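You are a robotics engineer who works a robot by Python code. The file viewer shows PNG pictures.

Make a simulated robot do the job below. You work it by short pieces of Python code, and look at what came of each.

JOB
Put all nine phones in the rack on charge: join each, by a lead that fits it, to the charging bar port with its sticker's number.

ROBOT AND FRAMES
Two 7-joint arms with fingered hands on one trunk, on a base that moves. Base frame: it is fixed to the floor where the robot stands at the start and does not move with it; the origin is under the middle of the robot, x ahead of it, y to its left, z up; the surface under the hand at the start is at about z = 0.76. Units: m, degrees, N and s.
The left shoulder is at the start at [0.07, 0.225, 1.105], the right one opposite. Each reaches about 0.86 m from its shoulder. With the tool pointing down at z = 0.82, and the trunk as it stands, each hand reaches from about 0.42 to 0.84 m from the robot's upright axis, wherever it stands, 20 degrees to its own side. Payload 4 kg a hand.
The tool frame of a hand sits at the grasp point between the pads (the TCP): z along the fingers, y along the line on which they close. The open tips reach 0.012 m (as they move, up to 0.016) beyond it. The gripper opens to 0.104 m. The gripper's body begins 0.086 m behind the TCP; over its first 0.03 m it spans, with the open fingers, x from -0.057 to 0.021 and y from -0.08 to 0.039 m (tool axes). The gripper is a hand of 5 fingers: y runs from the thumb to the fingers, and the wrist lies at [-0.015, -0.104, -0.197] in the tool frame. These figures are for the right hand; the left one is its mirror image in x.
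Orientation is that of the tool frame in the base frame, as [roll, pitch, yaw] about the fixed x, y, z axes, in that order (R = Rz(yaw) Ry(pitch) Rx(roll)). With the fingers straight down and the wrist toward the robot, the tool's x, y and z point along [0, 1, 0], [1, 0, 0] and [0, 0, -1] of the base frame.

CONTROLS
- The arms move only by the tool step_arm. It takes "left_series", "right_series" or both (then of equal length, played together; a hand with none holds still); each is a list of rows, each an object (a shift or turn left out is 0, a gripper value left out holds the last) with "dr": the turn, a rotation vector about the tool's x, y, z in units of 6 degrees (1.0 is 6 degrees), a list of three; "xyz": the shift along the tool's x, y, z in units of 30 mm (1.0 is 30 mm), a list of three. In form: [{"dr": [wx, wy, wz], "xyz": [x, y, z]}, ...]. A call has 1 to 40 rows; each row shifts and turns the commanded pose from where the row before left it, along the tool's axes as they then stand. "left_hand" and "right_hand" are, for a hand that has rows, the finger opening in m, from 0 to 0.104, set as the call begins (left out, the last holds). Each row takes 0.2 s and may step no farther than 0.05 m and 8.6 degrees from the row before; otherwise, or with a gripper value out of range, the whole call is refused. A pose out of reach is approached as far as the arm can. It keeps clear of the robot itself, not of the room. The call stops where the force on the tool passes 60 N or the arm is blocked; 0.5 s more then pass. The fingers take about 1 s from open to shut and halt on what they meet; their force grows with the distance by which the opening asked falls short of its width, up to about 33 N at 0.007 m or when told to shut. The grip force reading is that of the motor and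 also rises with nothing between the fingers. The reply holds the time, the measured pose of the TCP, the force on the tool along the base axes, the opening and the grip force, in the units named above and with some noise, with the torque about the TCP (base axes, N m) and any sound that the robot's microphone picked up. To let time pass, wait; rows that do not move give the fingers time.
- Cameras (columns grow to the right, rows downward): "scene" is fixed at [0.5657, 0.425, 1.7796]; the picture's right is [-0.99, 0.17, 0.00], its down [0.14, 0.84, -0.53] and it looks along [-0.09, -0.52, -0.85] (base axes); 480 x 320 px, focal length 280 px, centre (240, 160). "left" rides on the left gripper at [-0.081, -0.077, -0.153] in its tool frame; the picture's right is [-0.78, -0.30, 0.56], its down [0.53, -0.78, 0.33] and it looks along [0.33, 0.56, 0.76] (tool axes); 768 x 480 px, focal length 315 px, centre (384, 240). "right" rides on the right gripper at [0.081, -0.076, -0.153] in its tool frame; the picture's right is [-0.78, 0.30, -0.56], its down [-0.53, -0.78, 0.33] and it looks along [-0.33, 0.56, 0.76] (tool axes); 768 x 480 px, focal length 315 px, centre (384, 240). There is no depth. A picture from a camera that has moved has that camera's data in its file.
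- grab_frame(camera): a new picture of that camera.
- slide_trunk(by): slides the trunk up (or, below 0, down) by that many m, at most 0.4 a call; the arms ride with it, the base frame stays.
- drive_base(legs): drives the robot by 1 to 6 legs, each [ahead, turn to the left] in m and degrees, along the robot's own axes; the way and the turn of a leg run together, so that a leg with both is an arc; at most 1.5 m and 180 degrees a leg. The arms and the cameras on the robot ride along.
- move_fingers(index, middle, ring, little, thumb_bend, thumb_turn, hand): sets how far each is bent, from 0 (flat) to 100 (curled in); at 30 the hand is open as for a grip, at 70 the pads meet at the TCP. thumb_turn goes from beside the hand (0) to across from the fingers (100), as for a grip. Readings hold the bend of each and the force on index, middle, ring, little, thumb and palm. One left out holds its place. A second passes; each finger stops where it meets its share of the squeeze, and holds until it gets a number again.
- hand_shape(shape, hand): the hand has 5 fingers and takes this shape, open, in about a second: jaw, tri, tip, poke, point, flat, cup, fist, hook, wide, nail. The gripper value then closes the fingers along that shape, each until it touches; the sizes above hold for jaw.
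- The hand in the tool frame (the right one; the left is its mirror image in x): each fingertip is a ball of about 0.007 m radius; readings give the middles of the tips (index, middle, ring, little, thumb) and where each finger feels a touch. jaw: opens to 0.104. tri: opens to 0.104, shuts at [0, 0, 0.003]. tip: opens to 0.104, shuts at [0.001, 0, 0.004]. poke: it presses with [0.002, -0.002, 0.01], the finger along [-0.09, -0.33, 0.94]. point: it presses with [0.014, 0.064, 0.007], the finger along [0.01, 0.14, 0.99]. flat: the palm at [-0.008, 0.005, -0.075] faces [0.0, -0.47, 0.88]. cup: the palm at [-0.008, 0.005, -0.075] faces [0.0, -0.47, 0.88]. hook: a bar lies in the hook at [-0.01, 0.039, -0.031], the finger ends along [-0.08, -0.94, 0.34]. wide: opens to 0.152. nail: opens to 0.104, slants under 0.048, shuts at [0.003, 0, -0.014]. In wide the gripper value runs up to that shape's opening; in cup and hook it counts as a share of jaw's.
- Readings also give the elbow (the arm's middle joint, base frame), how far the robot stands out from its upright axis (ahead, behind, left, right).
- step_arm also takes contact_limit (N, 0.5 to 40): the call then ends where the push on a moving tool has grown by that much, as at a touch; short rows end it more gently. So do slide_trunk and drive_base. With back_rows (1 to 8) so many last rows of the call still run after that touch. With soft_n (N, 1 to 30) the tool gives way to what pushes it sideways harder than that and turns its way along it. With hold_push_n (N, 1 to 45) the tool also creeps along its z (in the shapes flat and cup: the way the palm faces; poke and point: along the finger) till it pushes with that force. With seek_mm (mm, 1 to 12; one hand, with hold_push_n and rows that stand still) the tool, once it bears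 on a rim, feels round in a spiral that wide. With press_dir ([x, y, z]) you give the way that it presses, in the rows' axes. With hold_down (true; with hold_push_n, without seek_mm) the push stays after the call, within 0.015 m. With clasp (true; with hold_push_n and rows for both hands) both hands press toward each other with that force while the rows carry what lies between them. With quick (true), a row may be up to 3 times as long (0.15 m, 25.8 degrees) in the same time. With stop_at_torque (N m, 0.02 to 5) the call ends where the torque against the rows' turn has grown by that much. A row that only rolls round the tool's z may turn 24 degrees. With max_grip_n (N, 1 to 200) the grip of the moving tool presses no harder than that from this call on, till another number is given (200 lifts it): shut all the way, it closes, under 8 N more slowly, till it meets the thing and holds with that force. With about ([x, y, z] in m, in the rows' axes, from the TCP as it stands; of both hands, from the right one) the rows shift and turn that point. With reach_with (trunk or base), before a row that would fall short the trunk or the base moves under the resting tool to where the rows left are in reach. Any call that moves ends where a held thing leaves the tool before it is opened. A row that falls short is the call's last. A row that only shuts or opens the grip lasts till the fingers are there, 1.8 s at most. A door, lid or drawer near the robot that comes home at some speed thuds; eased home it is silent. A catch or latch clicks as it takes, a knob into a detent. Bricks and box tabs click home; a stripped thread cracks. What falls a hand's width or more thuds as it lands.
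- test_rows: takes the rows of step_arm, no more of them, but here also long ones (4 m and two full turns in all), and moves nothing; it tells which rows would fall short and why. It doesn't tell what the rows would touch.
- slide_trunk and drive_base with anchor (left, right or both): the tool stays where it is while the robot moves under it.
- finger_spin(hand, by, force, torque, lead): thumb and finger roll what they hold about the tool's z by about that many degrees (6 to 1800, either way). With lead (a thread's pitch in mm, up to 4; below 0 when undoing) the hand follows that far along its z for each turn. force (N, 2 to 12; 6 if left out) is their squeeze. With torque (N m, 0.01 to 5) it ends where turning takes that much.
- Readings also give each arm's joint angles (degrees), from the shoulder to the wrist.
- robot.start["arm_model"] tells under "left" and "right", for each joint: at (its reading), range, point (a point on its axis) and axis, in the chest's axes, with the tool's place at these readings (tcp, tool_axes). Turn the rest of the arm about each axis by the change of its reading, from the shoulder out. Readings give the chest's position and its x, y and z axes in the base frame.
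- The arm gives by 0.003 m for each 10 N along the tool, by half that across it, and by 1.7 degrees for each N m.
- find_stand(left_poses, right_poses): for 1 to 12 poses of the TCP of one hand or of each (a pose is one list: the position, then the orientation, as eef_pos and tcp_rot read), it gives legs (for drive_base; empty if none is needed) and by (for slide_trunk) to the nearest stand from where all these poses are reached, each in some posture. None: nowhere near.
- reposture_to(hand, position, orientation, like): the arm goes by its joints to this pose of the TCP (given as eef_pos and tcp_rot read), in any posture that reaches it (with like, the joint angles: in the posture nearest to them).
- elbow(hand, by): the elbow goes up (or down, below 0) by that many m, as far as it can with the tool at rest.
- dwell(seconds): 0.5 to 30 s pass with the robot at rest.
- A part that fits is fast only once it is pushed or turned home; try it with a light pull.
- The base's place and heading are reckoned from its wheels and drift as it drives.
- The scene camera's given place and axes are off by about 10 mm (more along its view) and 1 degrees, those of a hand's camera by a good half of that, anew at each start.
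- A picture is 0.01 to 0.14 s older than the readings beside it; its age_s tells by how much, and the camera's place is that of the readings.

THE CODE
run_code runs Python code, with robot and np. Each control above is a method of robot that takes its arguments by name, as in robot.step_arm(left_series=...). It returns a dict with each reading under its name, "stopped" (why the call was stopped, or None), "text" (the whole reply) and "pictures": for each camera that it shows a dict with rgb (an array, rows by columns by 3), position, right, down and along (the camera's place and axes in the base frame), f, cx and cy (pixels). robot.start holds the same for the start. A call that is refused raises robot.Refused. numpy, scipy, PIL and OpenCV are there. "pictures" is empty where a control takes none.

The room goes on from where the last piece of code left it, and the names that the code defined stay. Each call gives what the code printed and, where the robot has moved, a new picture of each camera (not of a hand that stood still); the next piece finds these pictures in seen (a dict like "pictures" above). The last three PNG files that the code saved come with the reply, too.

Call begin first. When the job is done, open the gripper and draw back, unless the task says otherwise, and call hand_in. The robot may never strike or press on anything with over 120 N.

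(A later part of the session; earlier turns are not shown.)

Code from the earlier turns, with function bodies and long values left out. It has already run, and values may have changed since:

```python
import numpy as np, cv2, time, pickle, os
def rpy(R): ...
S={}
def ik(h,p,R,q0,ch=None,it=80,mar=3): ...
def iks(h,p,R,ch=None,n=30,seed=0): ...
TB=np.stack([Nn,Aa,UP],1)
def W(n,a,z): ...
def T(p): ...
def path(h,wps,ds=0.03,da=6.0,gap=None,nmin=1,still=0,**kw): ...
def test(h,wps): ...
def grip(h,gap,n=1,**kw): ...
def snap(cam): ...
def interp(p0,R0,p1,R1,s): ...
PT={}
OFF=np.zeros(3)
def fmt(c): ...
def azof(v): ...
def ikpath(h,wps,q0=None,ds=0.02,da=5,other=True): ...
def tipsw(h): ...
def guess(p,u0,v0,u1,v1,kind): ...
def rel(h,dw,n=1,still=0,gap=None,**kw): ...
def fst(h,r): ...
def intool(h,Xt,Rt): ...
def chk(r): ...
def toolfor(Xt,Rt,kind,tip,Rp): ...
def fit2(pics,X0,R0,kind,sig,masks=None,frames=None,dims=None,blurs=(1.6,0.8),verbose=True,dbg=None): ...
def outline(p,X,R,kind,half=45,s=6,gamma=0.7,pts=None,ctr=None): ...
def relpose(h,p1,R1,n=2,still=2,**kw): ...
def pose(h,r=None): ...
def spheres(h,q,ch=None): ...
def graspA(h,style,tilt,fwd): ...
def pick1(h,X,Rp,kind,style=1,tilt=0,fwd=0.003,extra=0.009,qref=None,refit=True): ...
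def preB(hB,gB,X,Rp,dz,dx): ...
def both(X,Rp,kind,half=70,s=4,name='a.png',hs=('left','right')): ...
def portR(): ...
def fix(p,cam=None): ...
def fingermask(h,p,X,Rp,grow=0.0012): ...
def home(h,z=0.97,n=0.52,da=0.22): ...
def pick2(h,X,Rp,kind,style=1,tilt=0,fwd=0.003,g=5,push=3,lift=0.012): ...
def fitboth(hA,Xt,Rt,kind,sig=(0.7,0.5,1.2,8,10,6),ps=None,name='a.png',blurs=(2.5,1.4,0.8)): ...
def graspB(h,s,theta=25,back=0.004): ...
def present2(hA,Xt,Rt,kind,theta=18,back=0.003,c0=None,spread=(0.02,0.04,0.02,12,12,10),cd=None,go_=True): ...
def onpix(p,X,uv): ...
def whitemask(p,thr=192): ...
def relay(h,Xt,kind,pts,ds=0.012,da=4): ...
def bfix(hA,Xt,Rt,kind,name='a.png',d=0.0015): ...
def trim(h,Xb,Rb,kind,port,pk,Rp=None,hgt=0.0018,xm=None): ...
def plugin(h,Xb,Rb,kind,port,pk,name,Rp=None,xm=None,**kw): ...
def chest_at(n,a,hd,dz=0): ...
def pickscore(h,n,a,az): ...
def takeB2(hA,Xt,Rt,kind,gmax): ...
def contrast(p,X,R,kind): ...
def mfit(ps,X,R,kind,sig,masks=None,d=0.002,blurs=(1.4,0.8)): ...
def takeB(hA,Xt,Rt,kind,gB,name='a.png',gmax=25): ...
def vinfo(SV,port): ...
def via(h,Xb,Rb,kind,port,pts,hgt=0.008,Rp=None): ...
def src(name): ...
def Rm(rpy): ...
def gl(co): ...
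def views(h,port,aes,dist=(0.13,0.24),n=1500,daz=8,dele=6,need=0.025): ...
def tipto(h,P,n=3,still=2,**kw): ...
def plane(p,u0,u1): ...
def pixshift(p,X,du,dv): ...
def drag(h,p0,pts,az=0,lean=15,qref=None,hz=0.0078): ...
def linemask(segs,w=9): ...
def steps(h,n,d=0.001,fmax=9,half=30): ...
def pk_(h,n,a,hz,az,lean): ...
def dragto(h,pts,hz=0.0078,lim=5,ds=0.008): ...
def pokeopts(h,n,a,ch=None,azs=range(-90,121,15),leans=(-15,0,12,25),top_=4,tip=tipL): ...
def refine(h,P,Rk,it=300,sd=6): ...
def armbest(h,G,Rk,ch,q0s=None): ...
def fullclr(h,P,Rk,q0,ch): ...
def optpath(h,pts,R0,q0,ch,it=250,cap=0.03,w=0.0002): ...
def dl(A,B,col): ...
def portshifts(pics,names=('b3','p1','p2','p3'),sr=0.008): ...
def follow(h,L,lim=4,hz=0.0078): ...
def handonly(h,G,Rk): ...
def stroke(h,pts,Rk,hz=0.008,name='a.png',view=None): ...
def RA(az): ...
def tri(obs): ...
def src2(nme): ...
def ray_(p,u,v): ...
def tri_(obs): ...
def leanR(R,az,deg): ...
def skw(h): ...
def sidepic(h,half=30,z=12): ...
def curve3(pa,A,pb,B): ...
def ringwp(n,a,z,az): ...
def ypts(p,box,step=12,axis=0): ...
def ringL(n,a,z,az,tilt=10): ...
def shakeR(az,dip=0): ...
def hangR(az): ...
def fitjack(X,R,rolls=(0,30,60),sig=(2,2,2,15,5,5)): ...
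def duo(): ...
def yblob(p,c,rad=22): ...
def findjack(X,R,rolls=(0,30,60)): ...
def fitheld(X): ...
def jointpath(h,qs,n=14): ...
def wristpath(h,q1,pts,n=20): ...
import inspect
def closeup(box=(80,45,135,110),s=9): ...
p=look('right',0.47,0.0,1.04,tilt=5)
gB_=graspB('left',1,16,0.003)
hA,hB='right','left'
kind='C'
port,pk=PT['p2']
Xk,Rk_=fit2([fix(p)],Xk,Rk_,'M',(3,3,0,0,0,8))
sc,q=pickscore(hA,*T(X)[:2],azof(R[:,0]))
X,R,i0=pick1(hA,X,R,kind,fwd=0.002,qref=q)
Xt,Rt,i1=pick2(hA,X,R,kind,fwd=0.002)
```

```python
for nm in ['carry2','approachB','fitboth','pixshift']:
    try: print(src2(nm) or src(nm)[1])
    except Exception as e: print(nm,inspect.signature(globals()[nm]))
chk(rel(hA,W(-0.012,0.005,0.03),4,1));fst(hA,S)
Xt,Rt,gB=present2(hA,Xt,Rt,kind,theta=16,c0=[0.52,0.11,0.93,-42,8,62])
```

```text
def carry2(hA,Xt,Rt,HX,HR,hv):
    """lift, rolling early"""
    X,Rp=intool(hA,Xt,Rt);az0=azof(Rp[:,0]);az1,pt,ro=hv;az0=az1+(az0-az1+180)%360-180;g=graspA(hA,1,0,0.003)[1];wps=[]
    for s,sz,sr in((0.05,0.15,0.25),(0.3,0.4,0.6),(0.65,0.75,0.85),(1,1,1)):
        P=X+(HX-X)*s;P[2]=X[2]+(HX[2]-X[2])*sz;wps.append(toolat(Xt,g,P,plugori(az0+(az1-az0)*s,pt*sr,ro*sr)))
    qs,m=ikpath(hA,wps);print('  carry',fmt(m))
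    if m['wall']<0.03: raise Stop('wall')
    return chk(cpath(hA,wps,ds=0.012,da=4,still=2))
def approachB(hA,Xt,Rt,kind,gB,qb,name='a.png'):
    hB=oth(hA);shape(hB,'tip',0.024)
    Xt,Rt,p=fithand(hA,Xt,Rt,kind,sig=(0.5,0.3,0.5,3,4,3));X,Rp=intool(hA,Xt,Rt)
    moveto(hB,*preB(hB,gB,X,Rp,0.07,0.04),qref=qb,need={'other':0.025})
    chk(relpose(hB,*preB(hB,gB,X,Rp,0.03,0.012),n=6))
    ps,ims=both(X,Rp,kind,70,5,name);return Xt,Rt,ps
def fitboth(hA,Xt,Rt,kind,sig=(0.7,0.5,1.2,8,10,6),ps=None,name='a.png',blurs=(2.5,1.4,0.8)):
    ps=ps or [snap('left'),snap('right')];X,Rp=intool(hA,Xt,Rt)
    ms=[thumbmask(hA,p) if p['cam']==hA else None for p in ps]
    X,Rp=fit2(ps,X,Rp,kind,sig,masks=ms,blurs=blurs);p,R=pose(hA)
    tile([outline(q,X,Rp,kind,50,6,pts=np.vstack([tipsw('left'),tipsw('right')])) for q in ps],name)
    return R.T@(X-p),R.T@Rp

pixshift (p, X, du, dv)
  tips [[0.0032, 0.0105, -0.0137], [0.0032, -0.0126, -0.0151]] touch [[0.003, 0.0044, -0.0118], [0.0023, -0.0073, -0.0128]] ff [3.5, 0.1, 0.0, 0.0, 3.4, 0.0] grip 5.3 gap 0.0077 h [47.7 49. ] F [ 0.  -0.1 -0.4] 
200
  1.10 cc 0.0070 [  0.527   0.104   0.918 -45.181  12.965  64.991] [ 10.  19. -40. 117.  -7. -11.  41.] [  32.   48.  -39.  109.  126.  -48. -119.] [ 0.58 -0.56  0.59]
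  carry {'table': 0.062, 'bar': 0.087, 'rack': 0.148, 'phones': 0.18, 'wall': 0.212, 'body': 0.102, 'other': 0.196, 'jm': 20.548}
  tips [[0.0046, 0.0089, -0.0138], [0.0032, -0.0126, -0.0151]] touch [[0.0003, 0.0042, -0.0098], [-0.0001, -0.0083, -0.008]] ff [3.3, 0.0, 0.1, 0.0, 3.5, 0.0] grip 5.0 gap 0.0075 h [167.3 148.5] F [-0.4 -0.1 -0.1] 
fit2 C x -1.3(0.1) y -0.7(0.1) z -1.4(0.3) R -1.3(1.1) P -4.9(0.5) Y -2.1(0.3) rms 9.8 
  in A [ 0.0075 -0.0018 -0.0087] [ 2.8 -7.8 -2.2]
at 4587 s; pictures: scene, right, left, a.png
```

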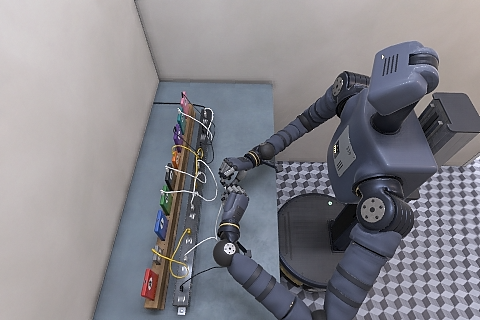

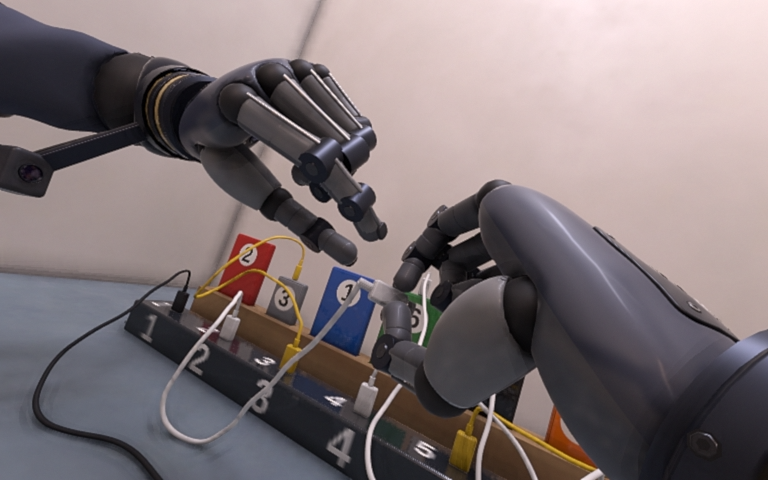

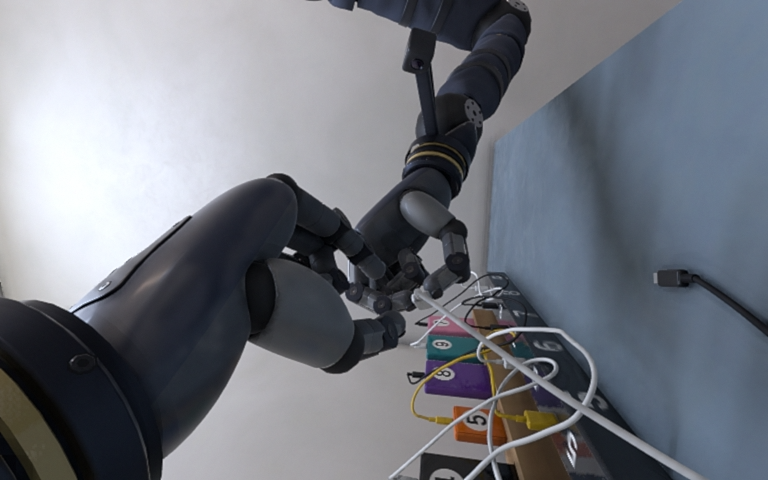

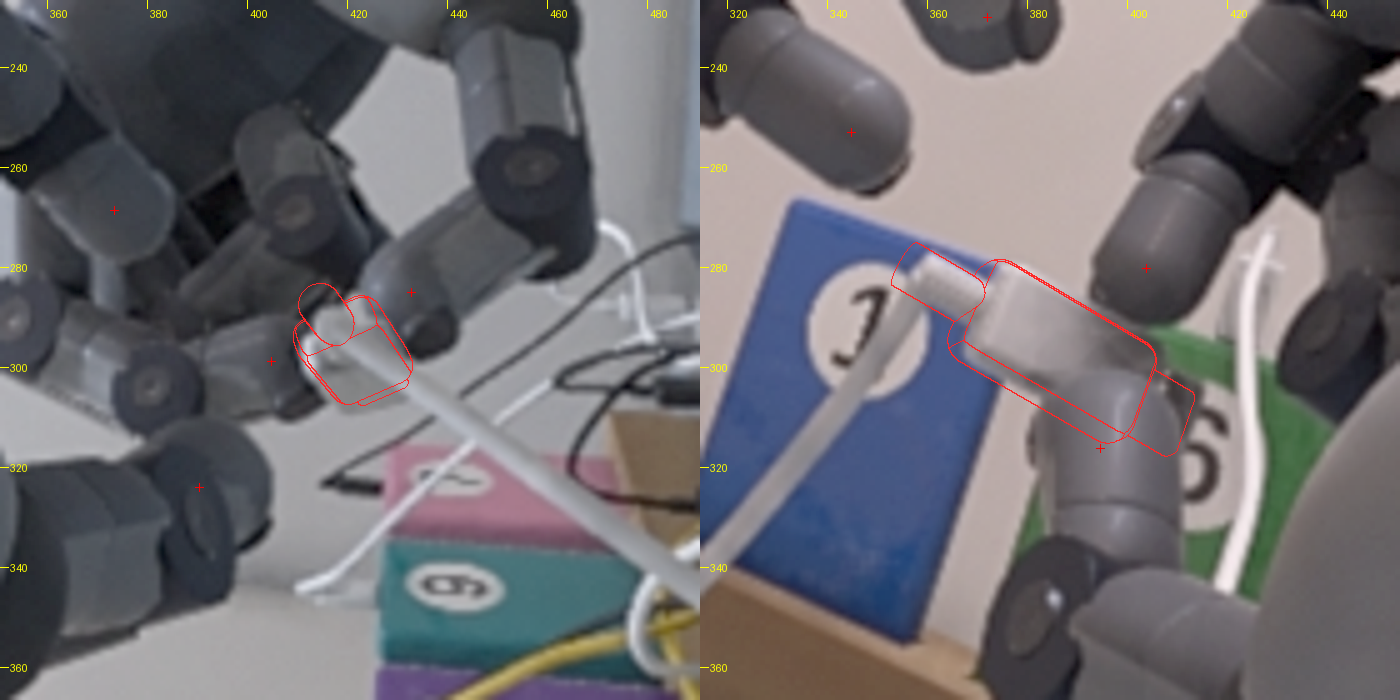

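```python
Xt,Rt=fitboth(hA,Xt,Rt,kind,sig=(0.7,0.6,1.0,5,6,4),blurs=(1.6,0.8))[:2];print(Xt,rpy(graspA(hA,1,0,0.002)[1].T@Rt).round(1));fst(hA,S)
```

```text
fit2 C x -0.0(0.1) y -0.1(0.0) z -1.1(0.1) R -10.6(0.9) P 0.2(0.4) Y 2.7(0.3) rms 9.3 
[ 0.0074 -0.0018 -0.0076] [-8.1 -7.4  0.5]
  tips [[0.0042, 0.0088, -0.0142], [0.0034, -0.0131, -0.015]] touch [[0.0013, 0.0042, -0.0092], [-0.0005, -0.0071, -0.0067]] ff [4.1, 0.0, 0.1, 0.0, 4.4, 0.0] grip 4.9 gap 0.0061 h [168.2 149. ] F [-0.1  0.1 -0. ]
at 4587 s; pictures: a.png
```

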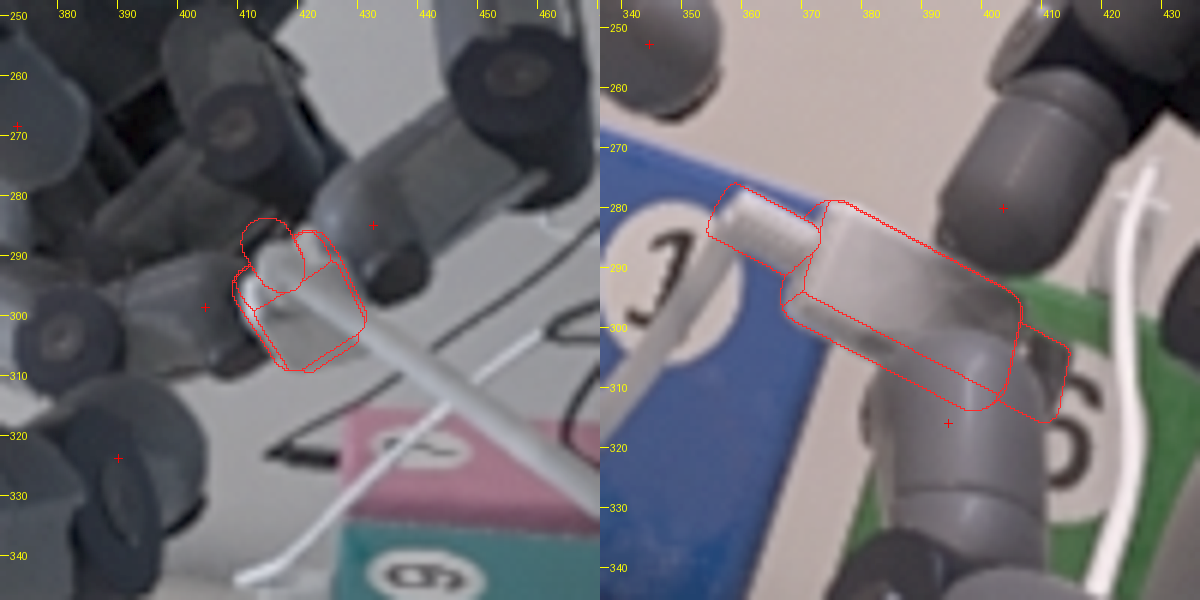

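```python
X,Rp=intool(hA,Xt,Rt)
r=chk(relpose(hB,*preB(hB,gB,X,Rp,0,0),n=6));fst(hB,r);fst(hA,r)
ps,ims=both(X,Rp,kind,50,7,'a.png')
```

```text
tips [[0.0002, 0.0191, 0.0046], [0.0003, -0.0198, 0.0031]] touch [] ff [0.0, 0.0, 0.1, 0.1, 0.0, 0.1] grip 0.0 gap 0.0254 h [169.  148.1] F [0.1 0.1 0.2] 
  tips [[0.0042, 0.0088, -0.0142], [0.0034, -0.0131, -0.015]] touch [[0.001, 0.0038, -0.0083], [0.0004, -0.0072, -0.007]] ff [4.1, 0.1, 0.0, 0.0, 4.2, 0.1] grip 4.7 gap 0.0061 h [168.2 149. ] F [0.2 0.  0.1]
at 4589 s; pictures: scene, left, a.png
```

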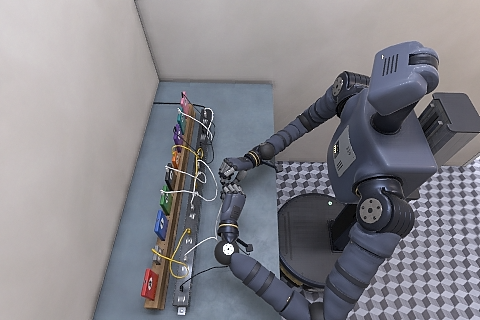

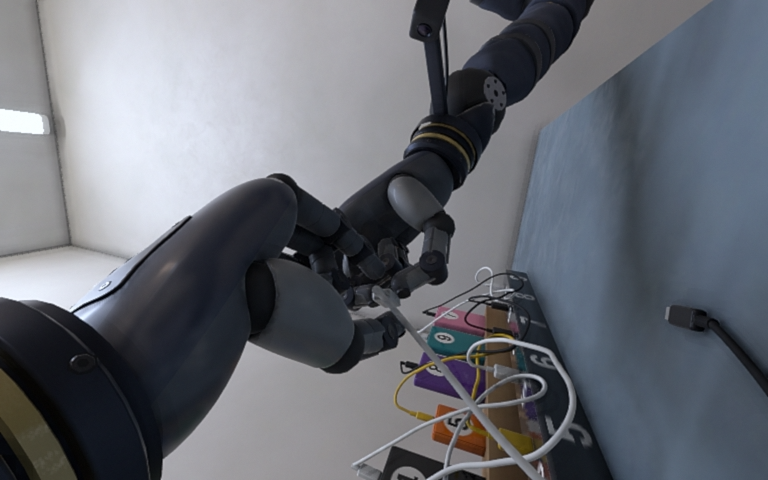

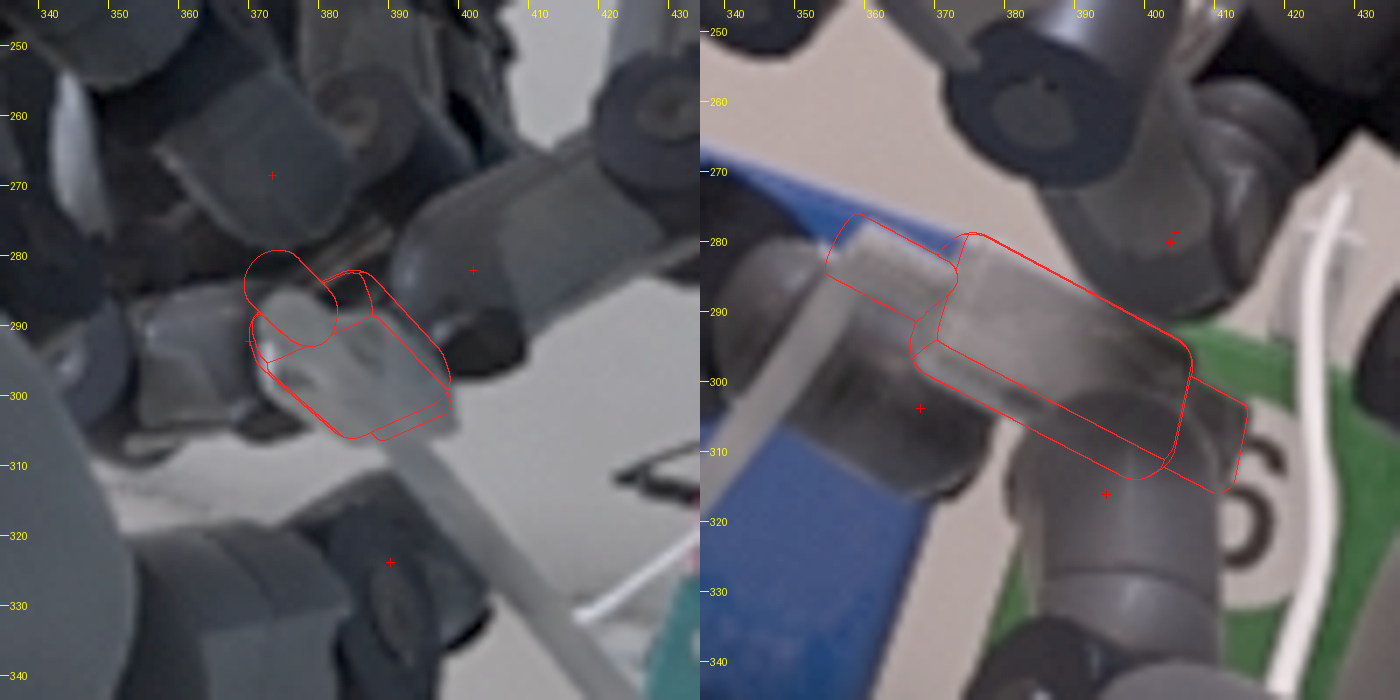

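```python
p_,R_=pose(hB);chk(rel(hB,-R_[:,1]*0.0013,1,1));X=X-R_[:,1]*0.0013
grip(hB,0.014,3);r=grip(hB,0.0,6,max_grip_n=7);fst(hB,r);fst(hA,r);print(skw(hB))
ps,ims=both(X,Rp,kind,50,7,'a.png')
```

```text
tips [[-0.0011, 0.0089, 0.0031], [-0.0001, -0.01, 0.0018]] touch [[0.0007, 0.0036, 0.0037], [-0.0024, -0.0037, 0.0034]] ff [2.1, 0.0, 0.0, 0.0, 1.9, 0.0] grip 3.2 gap 0.01 h [162.4 153.2] F [-0.5  0.6 -0. ] 
  tips [[0.0034, 0.0084, -0.0126], [0.0013, -0.0127, -0.0151]] touch [[0.0022, 0.0054, -0.0102], [-0.0015, -0.0078, -0.0078]] ff [4.6, 0.0, 0.1, 0.0, 4.5, 0.1] grip 5.4 gap 0.006 h [167.3 149.2] F [ 0.5 -0.7  0.2] 
3.0286985783405864
at 4593 s; pictures: scene, left, a.png
```

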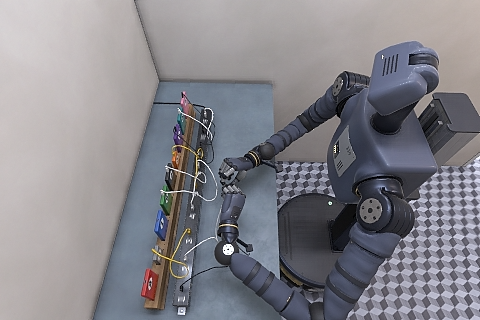

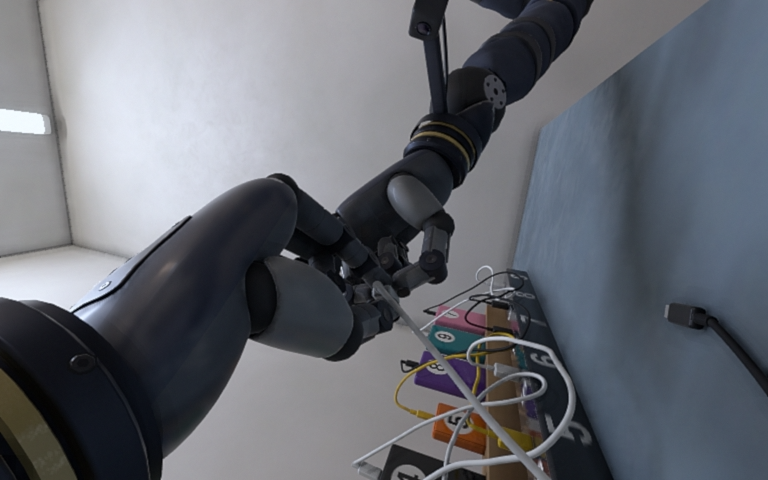

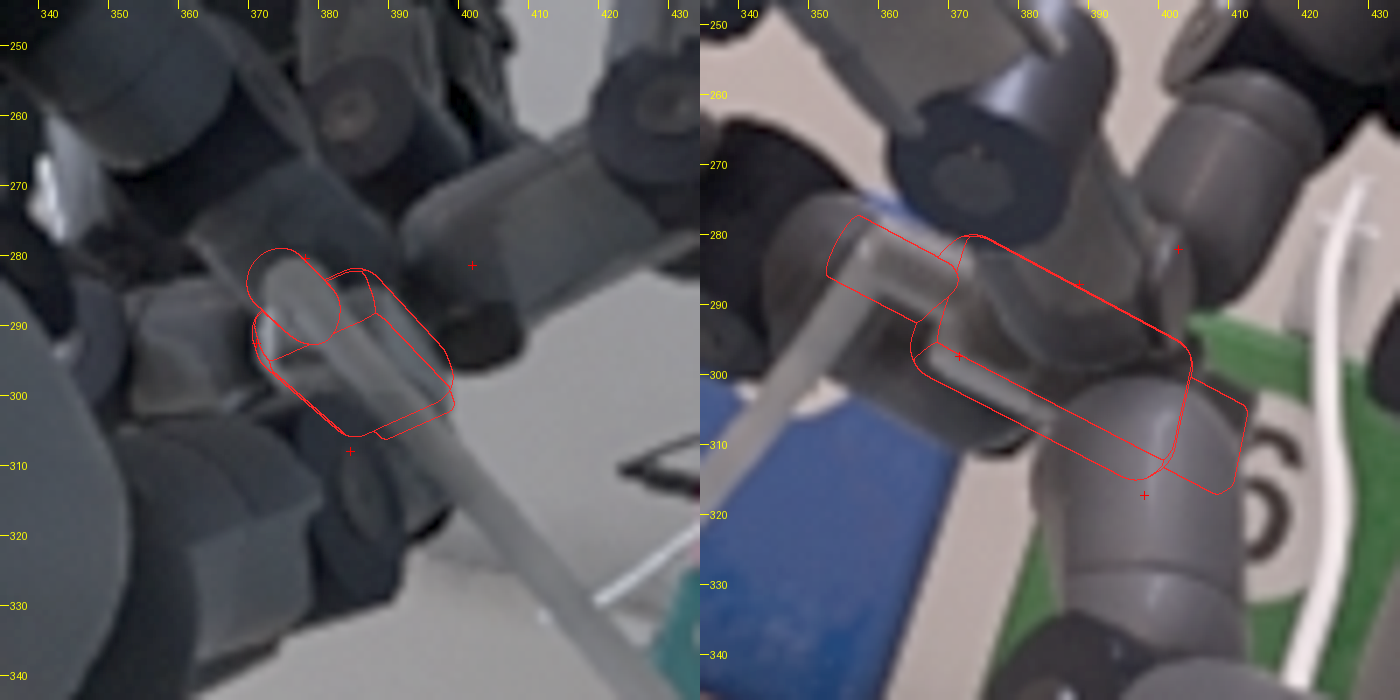

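```python
r=grip(hB,0.0,6,max_grip_n=7);fst(hB,r);fst(hA,r);print(skw(hB))
ff=r[hB+'_finger forces']
if min(ff[0],ff[4])>3.5 and abs(skw(hB))<12:
    p_,R_=pose(hB);Xb,Rb=R_.T@(X-p_),R_.T@Rp
    r=grip(hA,0.03,4,max_grip_n=200);fst(hB,r);fst(hA,r);print(skw(hB))
    ps,ims=both(X,Rp,kind,50,7,'a.png')
```

```text
tips [[-0.0011, 0.0089, 0.0031], [-0.0001, -0.01, 0.0018]] touch [[0.0013, 0.003, 0.0037], [-0.002, -0.0035, 0.0032]] ff [2.1, 0.1, 0.0, 0.0, 2.0, 0.0] grip 2.5 gap 0.01 h [162.4 153.2] F [-0.5  0.8 -0. ] 
  tips [[0.0034, 0.0084, -0.0126], [0.0013, -0.0127, -0.0151]] touch [[0.0028, 0.0046, -0.0105], [-0.0015, -0.0073, -0.0074]] ff [4.6, 0.1, 0.1, 0.0, 4.5, 0.0] grip 4.9 gap 0.006 h [167.3 149.2] F [ 0.3 -0.7  0.2] 
3.0286985783405864
at 4594 s; pictures: scene
```

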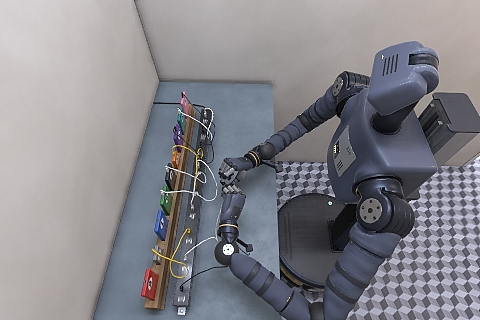

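```python
r=grip(hB,0.014,4,max_grip_n=200);fst(hB,r);fst(hA,r)
ps,ims=both(X,Rp,kind,50,7,'b.png')
r=grip(hB,0.0,6,max_grip_n=7);fst(hB,r);fst(hA,r);print(skw(hB))
ps,ims=both(X,Rp,kind,50,7,'a.png')
```

```text
tips [[-0.0013, 0.0111, 0.0032], [-0.0005, -0.0115, 0.0021]] touch [[0.0043, 0.0082, 0.0049]] ff [0.0, 0.1, 0.0, 0.0, 0.1, 0.0] grip 0.1 gap 0.0144 h [163.5 152. ] F [-0.1  0.5 -0.6] 
  tips [[0.0034, 0.0084, -0.0126], [0.0013, -0.0127, -0.0151]] touch [[0.0028, 0.0049, -0.0091], [-0.0011, -0.0068, -0.0085]] ff [4.6, 0.1, 0.0, 0.0, 4.5, 0.0] grip 5.3 gap 0.006 h [167.3 149.2] F [ 0.5 -0.3  0.4] 
  tips [[-0.0007, 0.008, 0.0034], [0.0002, -0.0083, 0.0028]] touch [[-0.0005, 0.0041, 0.0041], [-0.0018, -0.0044, 0.0045]] ff [3.8, 0.1, 0.0, 0.0, 4.2, 0.1] grip 3.3 gap 0.0035 h [162.1 154. ] F [-0.2  0.7 -0.1] 
  tips [[0.0034, 0.0084, -0.0126], [0.0034, -0.0127, -0.0146]] touch [[0.0017, 0.0047, -0.0094], [-0.0005, -0.0072, -0.0082]] ff [5.6, 0.1, 0.0, 0.1, 4.9, 0.0] grip 5.7 gap 0.0061 h [167.3 149.5] F [ 0.1 -0.6  0.6] 
3.1603616260456744
at 4598 s; pictures: scene, left, b.png, a.png
```

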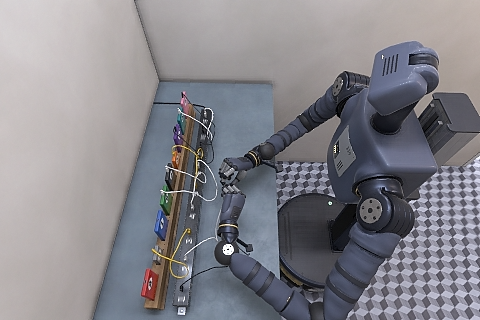

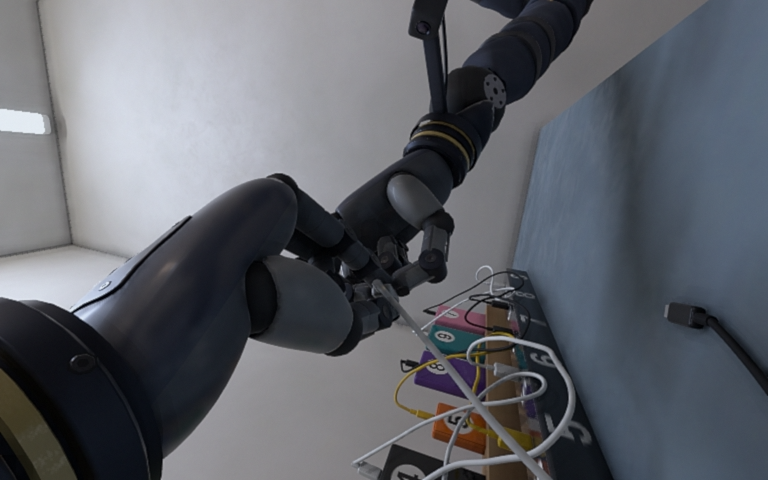

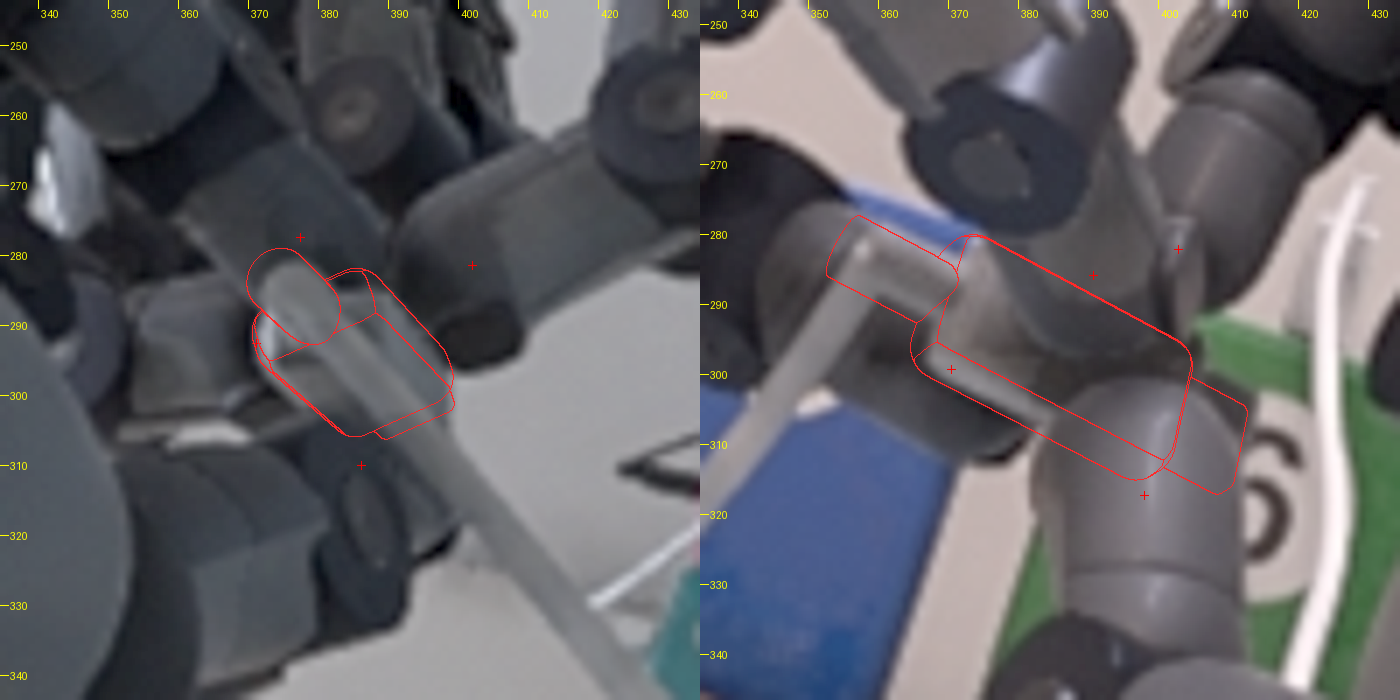

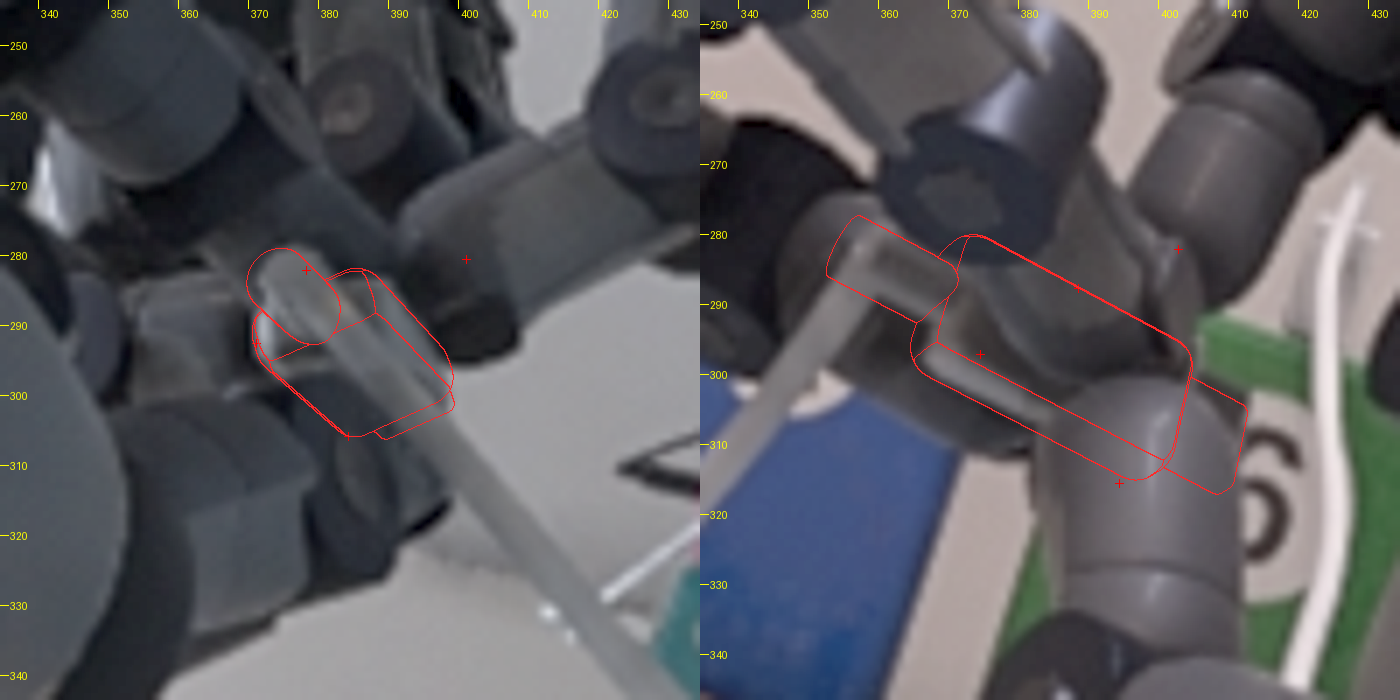

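```python
r=grip(hB,0.0,3);fst(hB,r)
p_,R_=pose(hB);Xb,Rb=R_.T@(X-p_),R_.T@Rp
r=grip(hA,0.03,4,max_grip_n=200);fst(hB,r);fst(hA,r);print(skw(hB))
chk(rel(hA,Rp[:,0]*0.025+Rp[:,2]*0.012,4,1,contact_limit=3));fst(hB,S)
Xw,Rw=intool(hB,Xb,Rb);ps,ims=both(Xw,Rw,kind,50,7,'a.png');print(Xb)
```

```text
tips [[-0.0007, 0.008, 0.0034], [0.0002, -0.0083, 0.0028]] touch [[0.0, 0.0042, 0.0044], [-0.0008, -0.0048, 0.0046]] ff [3.6, 0.1, 0.0, 0.0, 4.3, 0.1] grip 2.9 gap 0.0035 h [162.1 154. ] F [0.4 0.5 0.2] 
  tips [[-0.0007, 0.008, 0.0034], [0.0002, -0.0083, 0.0028]] touch [[-0.0011, 0.0031, 0.0033], [-0.0008, -0.0036, 0.0028]] ff [3.7, 0.0, 0.0, 0.0, 3.6, 0.1] grip 3.1 gap 0.0039 h [162.1 154. ] F [-0. -0. -0.] 
  tips [[0.0015, 0.0223, -0.0123], [0.0029, -0.0227, -0.0131]] touch [] ff [0.0, 0.0, 0.0, 0.0, 0.0, 0.0] grip 0.1 gap 0.0292 h [179.1 140. ] F [-0.  -0.2  0.2] 
3.1603616260456744
  tips [[-0.0007, 0.008, 0.0034], [0.0002, -0.0083, 0.0028]] touch [[-0.0013, 0.0024, 0.0047], [-0.0011, -0.0031, 0.0031]] ff [3.6, 0.0, 0.0, 0.0, 3.6, 0.0] grip 2.9 gap 0.0039 h [162.1 154. ] F [-0.3  0.3 -0.4] 
[-0.001  -0.0002  0.0064]
at 4602 s; pictures: scene, right, a.png
```

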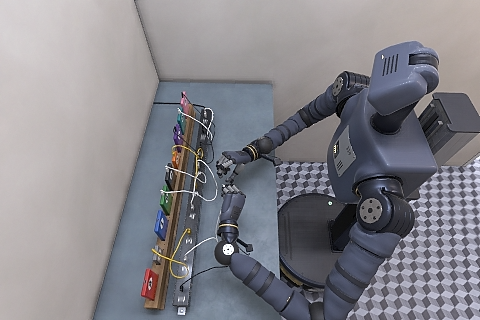

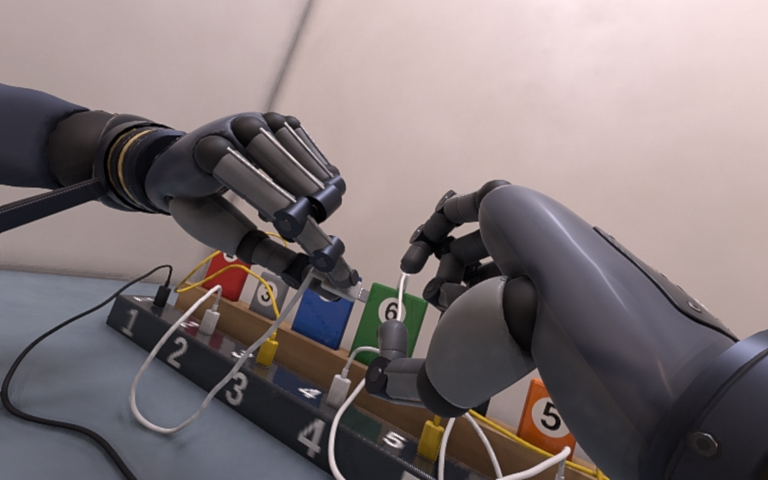

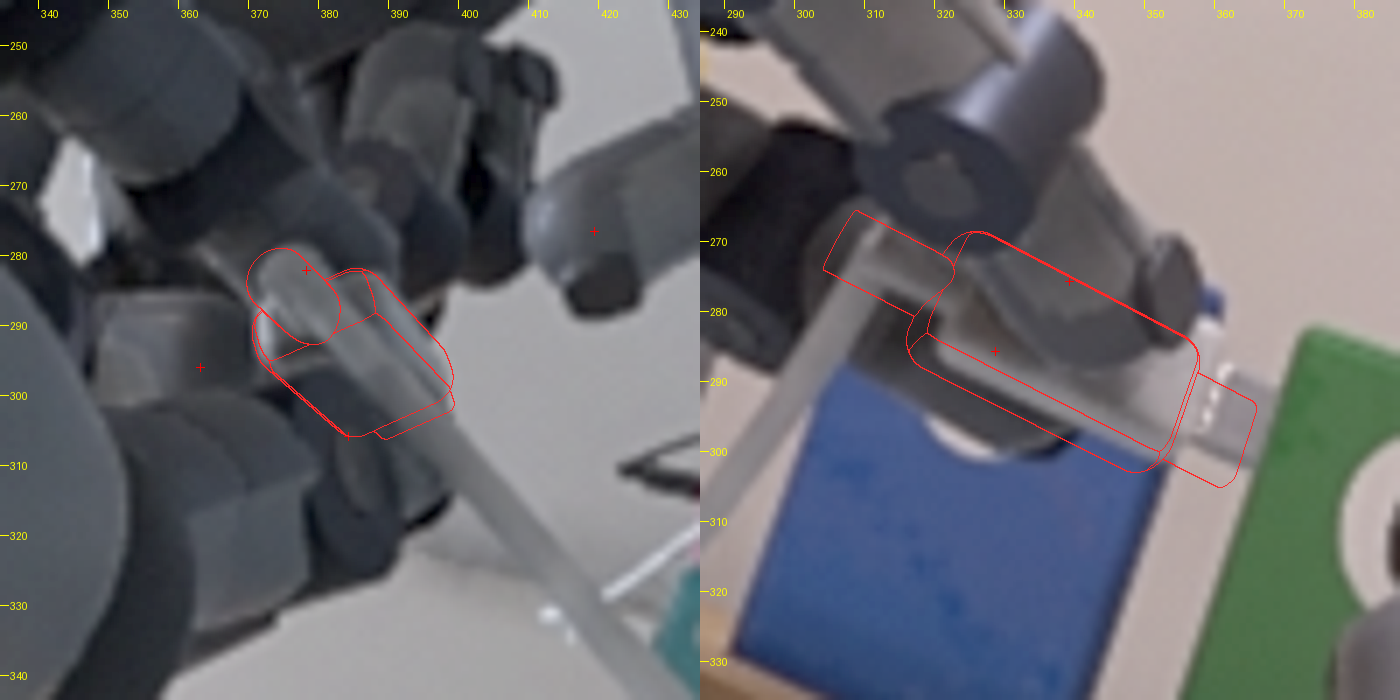

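```python
r=grip(hB,0.0,5,max_grip_n=9);fst(hB,r);print(skw(hB))
p=snap('right');Xw,Rw=intool(hB,Xb,Rb);Xw=Xw+Rw[:,0]*0.002+Rw[:,2]*0.0005
m=(fingermask(hB,fix(p),Xw,Rw)>0)
X2,R2=fit2([p],Xw,Rw,kind,(1.2,1.0,0.4,3,3,5),masks=[m],blurs=(1.6,0.8));outline(p,X2,R2,kind,45,8).save('a.png')
p_,R_=pose(hB);print(R_.T@(X2-p_),rpy(gB[1].T@R_.T@R2).round(1),gB[0])
```

```text
tips [[-0.0013, 0.0091, 0.0043], [0.0002, -0.0083, 0.0028]] touch [[-0.001, 0.0038, 0.0041], [-0.0006, -0.003, 0.0031]] ff [4.2, 0.0, 0.0, 0.0, 4.3, 0.0] grip 4.1 gap 0.0019 h [162. 154.] F [-0.3 -0.1 -0.2] 
4.927109947649015
fit2 C x -0.3(0.1) y 1.6(0.2) z 0.1(0.2) R -9.2(1.0) P -0.6(0.9) Y 2.2(0.7) rms 8.9 
[0.0009 0.0004 0.0076] [-9.2 -0.3  2. ] [-0.0002 -0.0003  0.0059]
at 4603 s; pictures: scene, a.png
```

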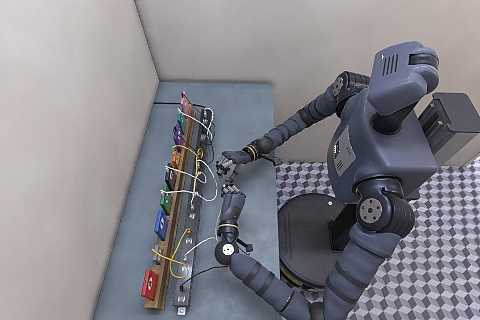

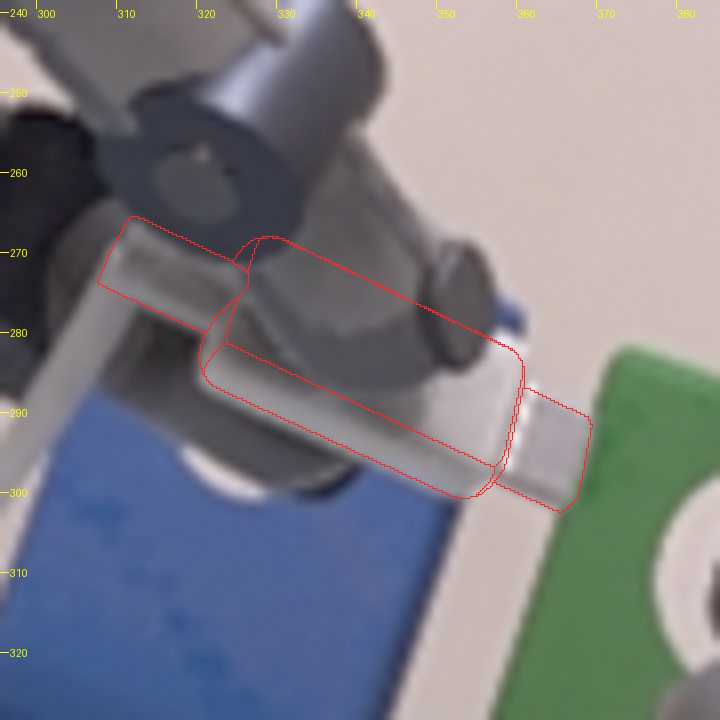

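```python
Xb,Rb=R_.T@(X2-p_),R_.T@R2
r=grip(hB,0.0,5,max_grip_n=13);fst(hB,r);print(skw(hB));print(r['text'][:1500])
```

```text
tips [[-0.0016, 0.0084, 0.0036], [-0.0005, -0.0077, 0.0026]] touch [[-0.0014, 0.0044, 0.0045], [-0.0008, -0.0022, 0.0035]] ff [5.7, 0.0, 0.0, 0.1, 5.7, 0.0] grip 6.0 gap 0.0023 h [161.6 153.9] F [ 0.2 -0.1 -0.1] 
3.9085442944594546
time_s: 4603.7
left_eef_pos: [0.5365, -0.0027, 0.9203]
left_tcp_rot: [124.5, -47.7, -10.4]
left_ft_force: [0.2, -0.7, 0.8]
left_mean force: [0.18, -0.13, -0.14]
left_moment: [-0.02, 0.01, 0.03]
left_finger_gap: 0.0023
left_grip_force: 6.0
left_shape: tip
left_bend: [68.0, 100.0, 100.0, 100.0, 70.0, 100.0]
left_finger forces: [5.7, 0.0, 0.0, 0.1, 5.7, 0.0]
left_fingertips: [[-0.0016, 0.0084, 0.0036], [0.0078, -0.0016, -0.0581], [0.0259, -0.0053, -0.0656], [0.0372, -0.0053, -0.0703], [-0.0005, -0.0077, 0.0026]]
left_touch: [[-0.0014, 0.0044, 0.0045], -, -, -, [-0.0008, -0.0022, 0.0035]]
left_joint angles: [31.1, 45.2, -38.2, 101.6, 139.6, -55.2, -128.3]
left_elbow: [0.3472, 0.4316, 0.9144]
right_eef_pos: [0.5496, -0.0387, 0.9165]
right_tcp_rot: [114.8, -13.4, 122.8]
right_ft_force: [-0.4, 0.1, 0.4]
right_mean force: [-0.05, 0.02, 0.05]
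right_moment: [0.0, -0.03, 0.02]
right_finger_gap: 0.0292
right_grip_force: 0.0
right_shape: nail
right_bend: [70.0, 93.0, 95.0, 96.0, 50.0, 100.0]
right_finger forces: [0.0, 0.0, 0.0, 0.0, 0.0, 0.0]
right_fingertips: [[0.0015, 0.0223, -0.0123], [-0.008, -0.0043, -0.0467], [-0.0247, -0.0084, -0.0551], [-0.0367, -0.0074, -0.0614], [0.0029, -0.0227, -0.0131]]
right_joint angles: [13.4, 25.7, -41.4, 117.5, -22.1, -9.9, 63.4]
right_elbow: [0.1245, -0.3458, 0.822]
left joints allow a turn about the tool's z of: [240.0, -130.0]
trunk travel left (down, up): [-0.606, 0.334]
robot x, y, heading: [0.0494, 0.0332, -12.2]
stands out: [0.531, 0.27, 0.532, 0.
at 4604 s; pictures: scene
```

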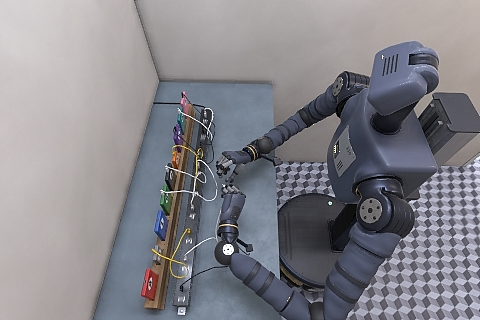

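```python
chk(rel(hA,W(-0.01,-0.03,0.04),4,1,contact_limit=4));home(hA,1.04,da=0.16);fst(hB,S)
Xb[1]=(S[hB+'_fingertips'][0][1]+S[hB+'_fingertips'][4][1])/2+0.0003
def portwps(hB,Xb,Rb,kind,port,Rp=None,hgt=0.008,lift=0.03,back=0.04,over=0.055,via=None):
    Rp=portR() if Rp is None else Rp
    pi,Ri=toolfor(Xb,Rb,kind,port+[0,0,hgt],Rp);p0,R0=pose(hB);_,Rmid=interp(p0,R0,pi,Ri,0.65)
    return [(p0+[0,0,lift],R0)]+([] if via is None else [(via,interp(p0,R0,pi,Ri,0.3)[1])])+[(pi+W(-back,0,0)-W(0,0,0)+[0,0,over],Rmid),(pi+[0,0,0.025],Ri),(pi,Ri)]
wps=portwps(hB,Xb,Rb,kind,port,hgt=0.007,lift=0.05,back=0.09,over=0.07)
qs,m=ikpath(hB,wps);print(fmt(m));print(np.array(qs)[::4].round(),qs[-1].round())
print([T(w[0]).round(3) for w in wps])
```

```text
tips [[-0.0022, 0.0078, 0.0038], [-0.0008, -0.0082, 0.0038]] touch [[-0.0009, 0.0034, 0.0036], [-0.0011, -0.0025, 0.0035]] ff [5.7, 0.1, 0.0, 0.0, 5.8, 0.1] grip 6.3 gap 0.0021 h [161.  153.1] F [-0.4 -0.4  0.3] 
{'table': 0.105, 'bar': 0.145, 'rack': 0.142, 'phones': 0.056, 'wall': 0.042, 'body': 0.256, 'other': 0.208, 'jm': 18.087}
[[  36.   47.  -38.  106.  140.  -53. -121.]] [ 82.  48. -68.  53.  96. -65.  -3.]
[array([0.525, 0.113, 0.97 ]), array([0.649, 0.417, 1.02 ]), array([0.739, 0.417, 0.975]), array([0.739, 0.417, 0.95 ])]
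at 4611 s; pictures: scene, right
```

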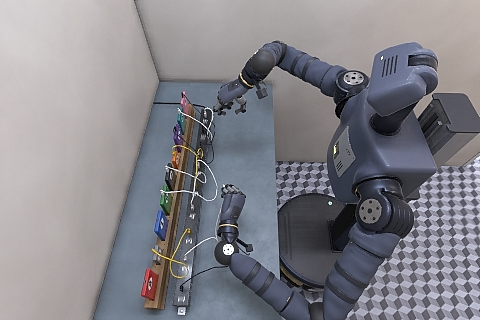

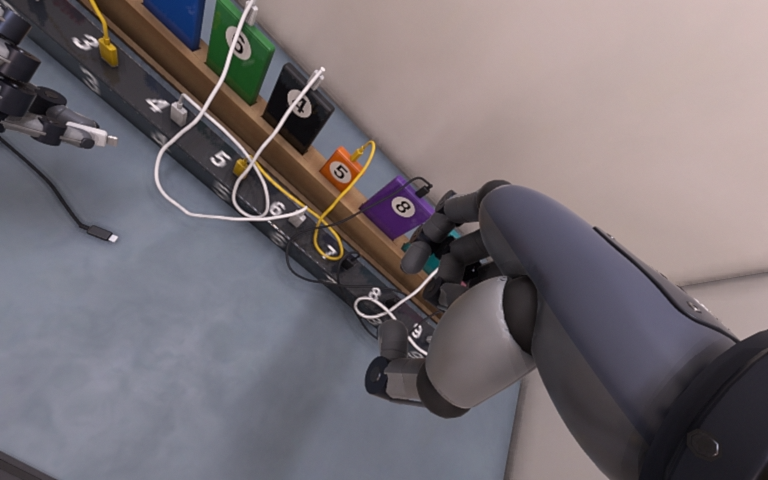

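```python
p0,R0=pose(hB);pi,Ri=toolfor(Xb,Rb,kind,port+[0,0,0.007],portR())
for mid in ((0.56,0.15),(0.58,0.2),(0.6,0.22)):
    wps=[(p0+[0,0,0.04],R0),(W(0.55,0.14,0.99),interp(p0,R0,pi,Ri,0.5)[1]),(W(*mid,1.01),Ri),(W(0.67,0.40,1.02),Ri),(pi+[0,0,0.025],Ri),(pi,Ri)]
    qs,m=ikpath(hB,wps);print(fmt(m));print(np.array(qs).round())
print(src2('cpath'))
```

```text
{'table': 0.102, 'bar': 0.142, 'rack': 0.142, 'phones': 0.056, 'wall': 0.056, 'body': 0.18, 'other': 0.132, 'jm': 17.708}
[[  35.   47.  -38.  105.  140.  -53. -122.]
 [  83.   66.  -87.  125.   65.  -14.   16.]
 [  93.   50.  -78.  116.   75.  -69.   66.]
 [  90.   60.  -73.   76.   97.  -68.   12.]
 [  87.   48.  -73.   53.   99.  -65.   -2.]
 [  85.   48.  -73.   53.   99.  -63.   -3.]]
{'table': 0.102, 'bar': 0.142, 'rack': 0.142, 'phones': 0.056, 'wall': 0.056, 'body': 0.18, 'other': 0.182, 'jm': 18.822}
[[  35.   47.  -38.  105.  140.  -53. -122.]
 [  83.   66.  -87.  125.   65.  -14.   16.]
 [  95.   56.  -80.  112.   80.  -65.   56.]
 [  92.   61.  -77.   76.   99.  -67.   11.]
 [  89.   48.  -76.   53.  101.  -64.   -3.]
 [  86.   49.  -76.   53.  102.  -62.   -3.]]
{'table': 0.102, 'bar': 0.142, 'rack': 0.142, 'phones': 0.056, 'wall': 0.056, 'body': 0.18, 'other': 0.2, 'jm': 19.291}
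[[  35.   47.  -38.  105.  140.  -53. -122.]
 [  83.   66.  -87.  125.   65.  -14.   16.]
 [  96.   56.  -82.  107.   83.  -63.   50.]
 [  94.   61.  -78.   76.  100.  -66.   11.]
 [  90.   48.  -78.   53.  103.  -64.   -3.]
 [  87.   49.  -78.   53.  103.  -61.   -4.]]
(h, q)
at 4611 s; pictures: none, as the robot has not moved
```

```python
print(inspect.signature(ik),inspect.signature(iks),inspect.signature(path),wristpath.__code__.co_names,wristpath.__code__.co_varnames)
Pm=W(0.62,0.30,1.02)
q1=ik(hB,Pm,Ri,np.array([55,35,-35,95,55,-72,35.]));print(q1)
q1=q1[0] if isinstance(q1,tuple) else q1
wps,m,qs=wristpath(hB,q1,[p0+[0,0,0.04],W(0.55,0.19,1.0),Pm]);print(fmt(m));print(np.array(qs)[::2].round());print([T(w[0]).round(3) for w in wps[::3]])
print(test(hB,wps)[:200])
```

```text
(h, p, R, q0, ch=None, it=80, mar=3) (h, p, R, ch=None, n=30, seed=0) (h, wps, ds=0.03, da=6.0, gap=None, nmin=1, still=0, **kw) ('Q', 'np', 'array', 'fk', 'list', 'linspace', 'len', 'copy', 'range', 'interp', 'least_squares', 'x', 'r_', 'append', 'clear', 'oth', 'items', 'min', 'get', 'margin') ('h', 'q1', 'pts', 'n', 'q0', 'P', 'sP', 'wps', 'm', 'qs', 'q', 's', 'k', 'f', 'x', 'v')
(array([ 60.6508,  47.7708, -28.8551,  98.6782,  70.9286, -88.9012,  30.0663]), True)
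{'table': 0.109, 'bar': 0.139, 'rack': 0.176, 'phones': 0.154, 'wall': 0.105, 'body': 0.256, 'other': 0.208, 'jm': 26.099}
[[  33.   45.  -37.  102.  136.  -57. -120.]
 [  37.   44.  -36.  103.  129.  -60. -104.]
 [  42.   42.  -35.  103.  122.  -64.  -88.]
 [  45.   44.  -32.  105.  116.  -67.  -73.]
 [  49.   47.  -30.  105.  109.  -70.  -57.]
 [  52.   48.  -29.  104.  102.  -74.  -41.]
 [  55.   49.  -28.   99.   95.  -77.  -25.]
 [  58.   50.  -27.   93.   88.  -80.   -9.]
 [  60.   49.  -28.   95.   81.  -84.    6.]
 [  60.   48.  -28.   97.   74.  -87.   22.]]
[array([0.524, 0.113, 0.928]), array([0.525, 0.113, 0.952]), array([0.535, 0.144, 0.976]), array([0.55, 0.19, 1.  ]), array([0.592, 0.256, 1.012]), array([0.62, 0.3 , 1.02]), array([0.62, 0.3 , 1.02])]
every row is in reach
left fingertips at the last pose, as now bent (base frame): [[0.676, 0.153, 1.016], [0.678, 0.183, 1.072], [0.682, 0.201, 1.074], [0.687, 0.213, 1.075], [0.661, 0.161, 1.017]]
at 4611 s; pictures: scene
```

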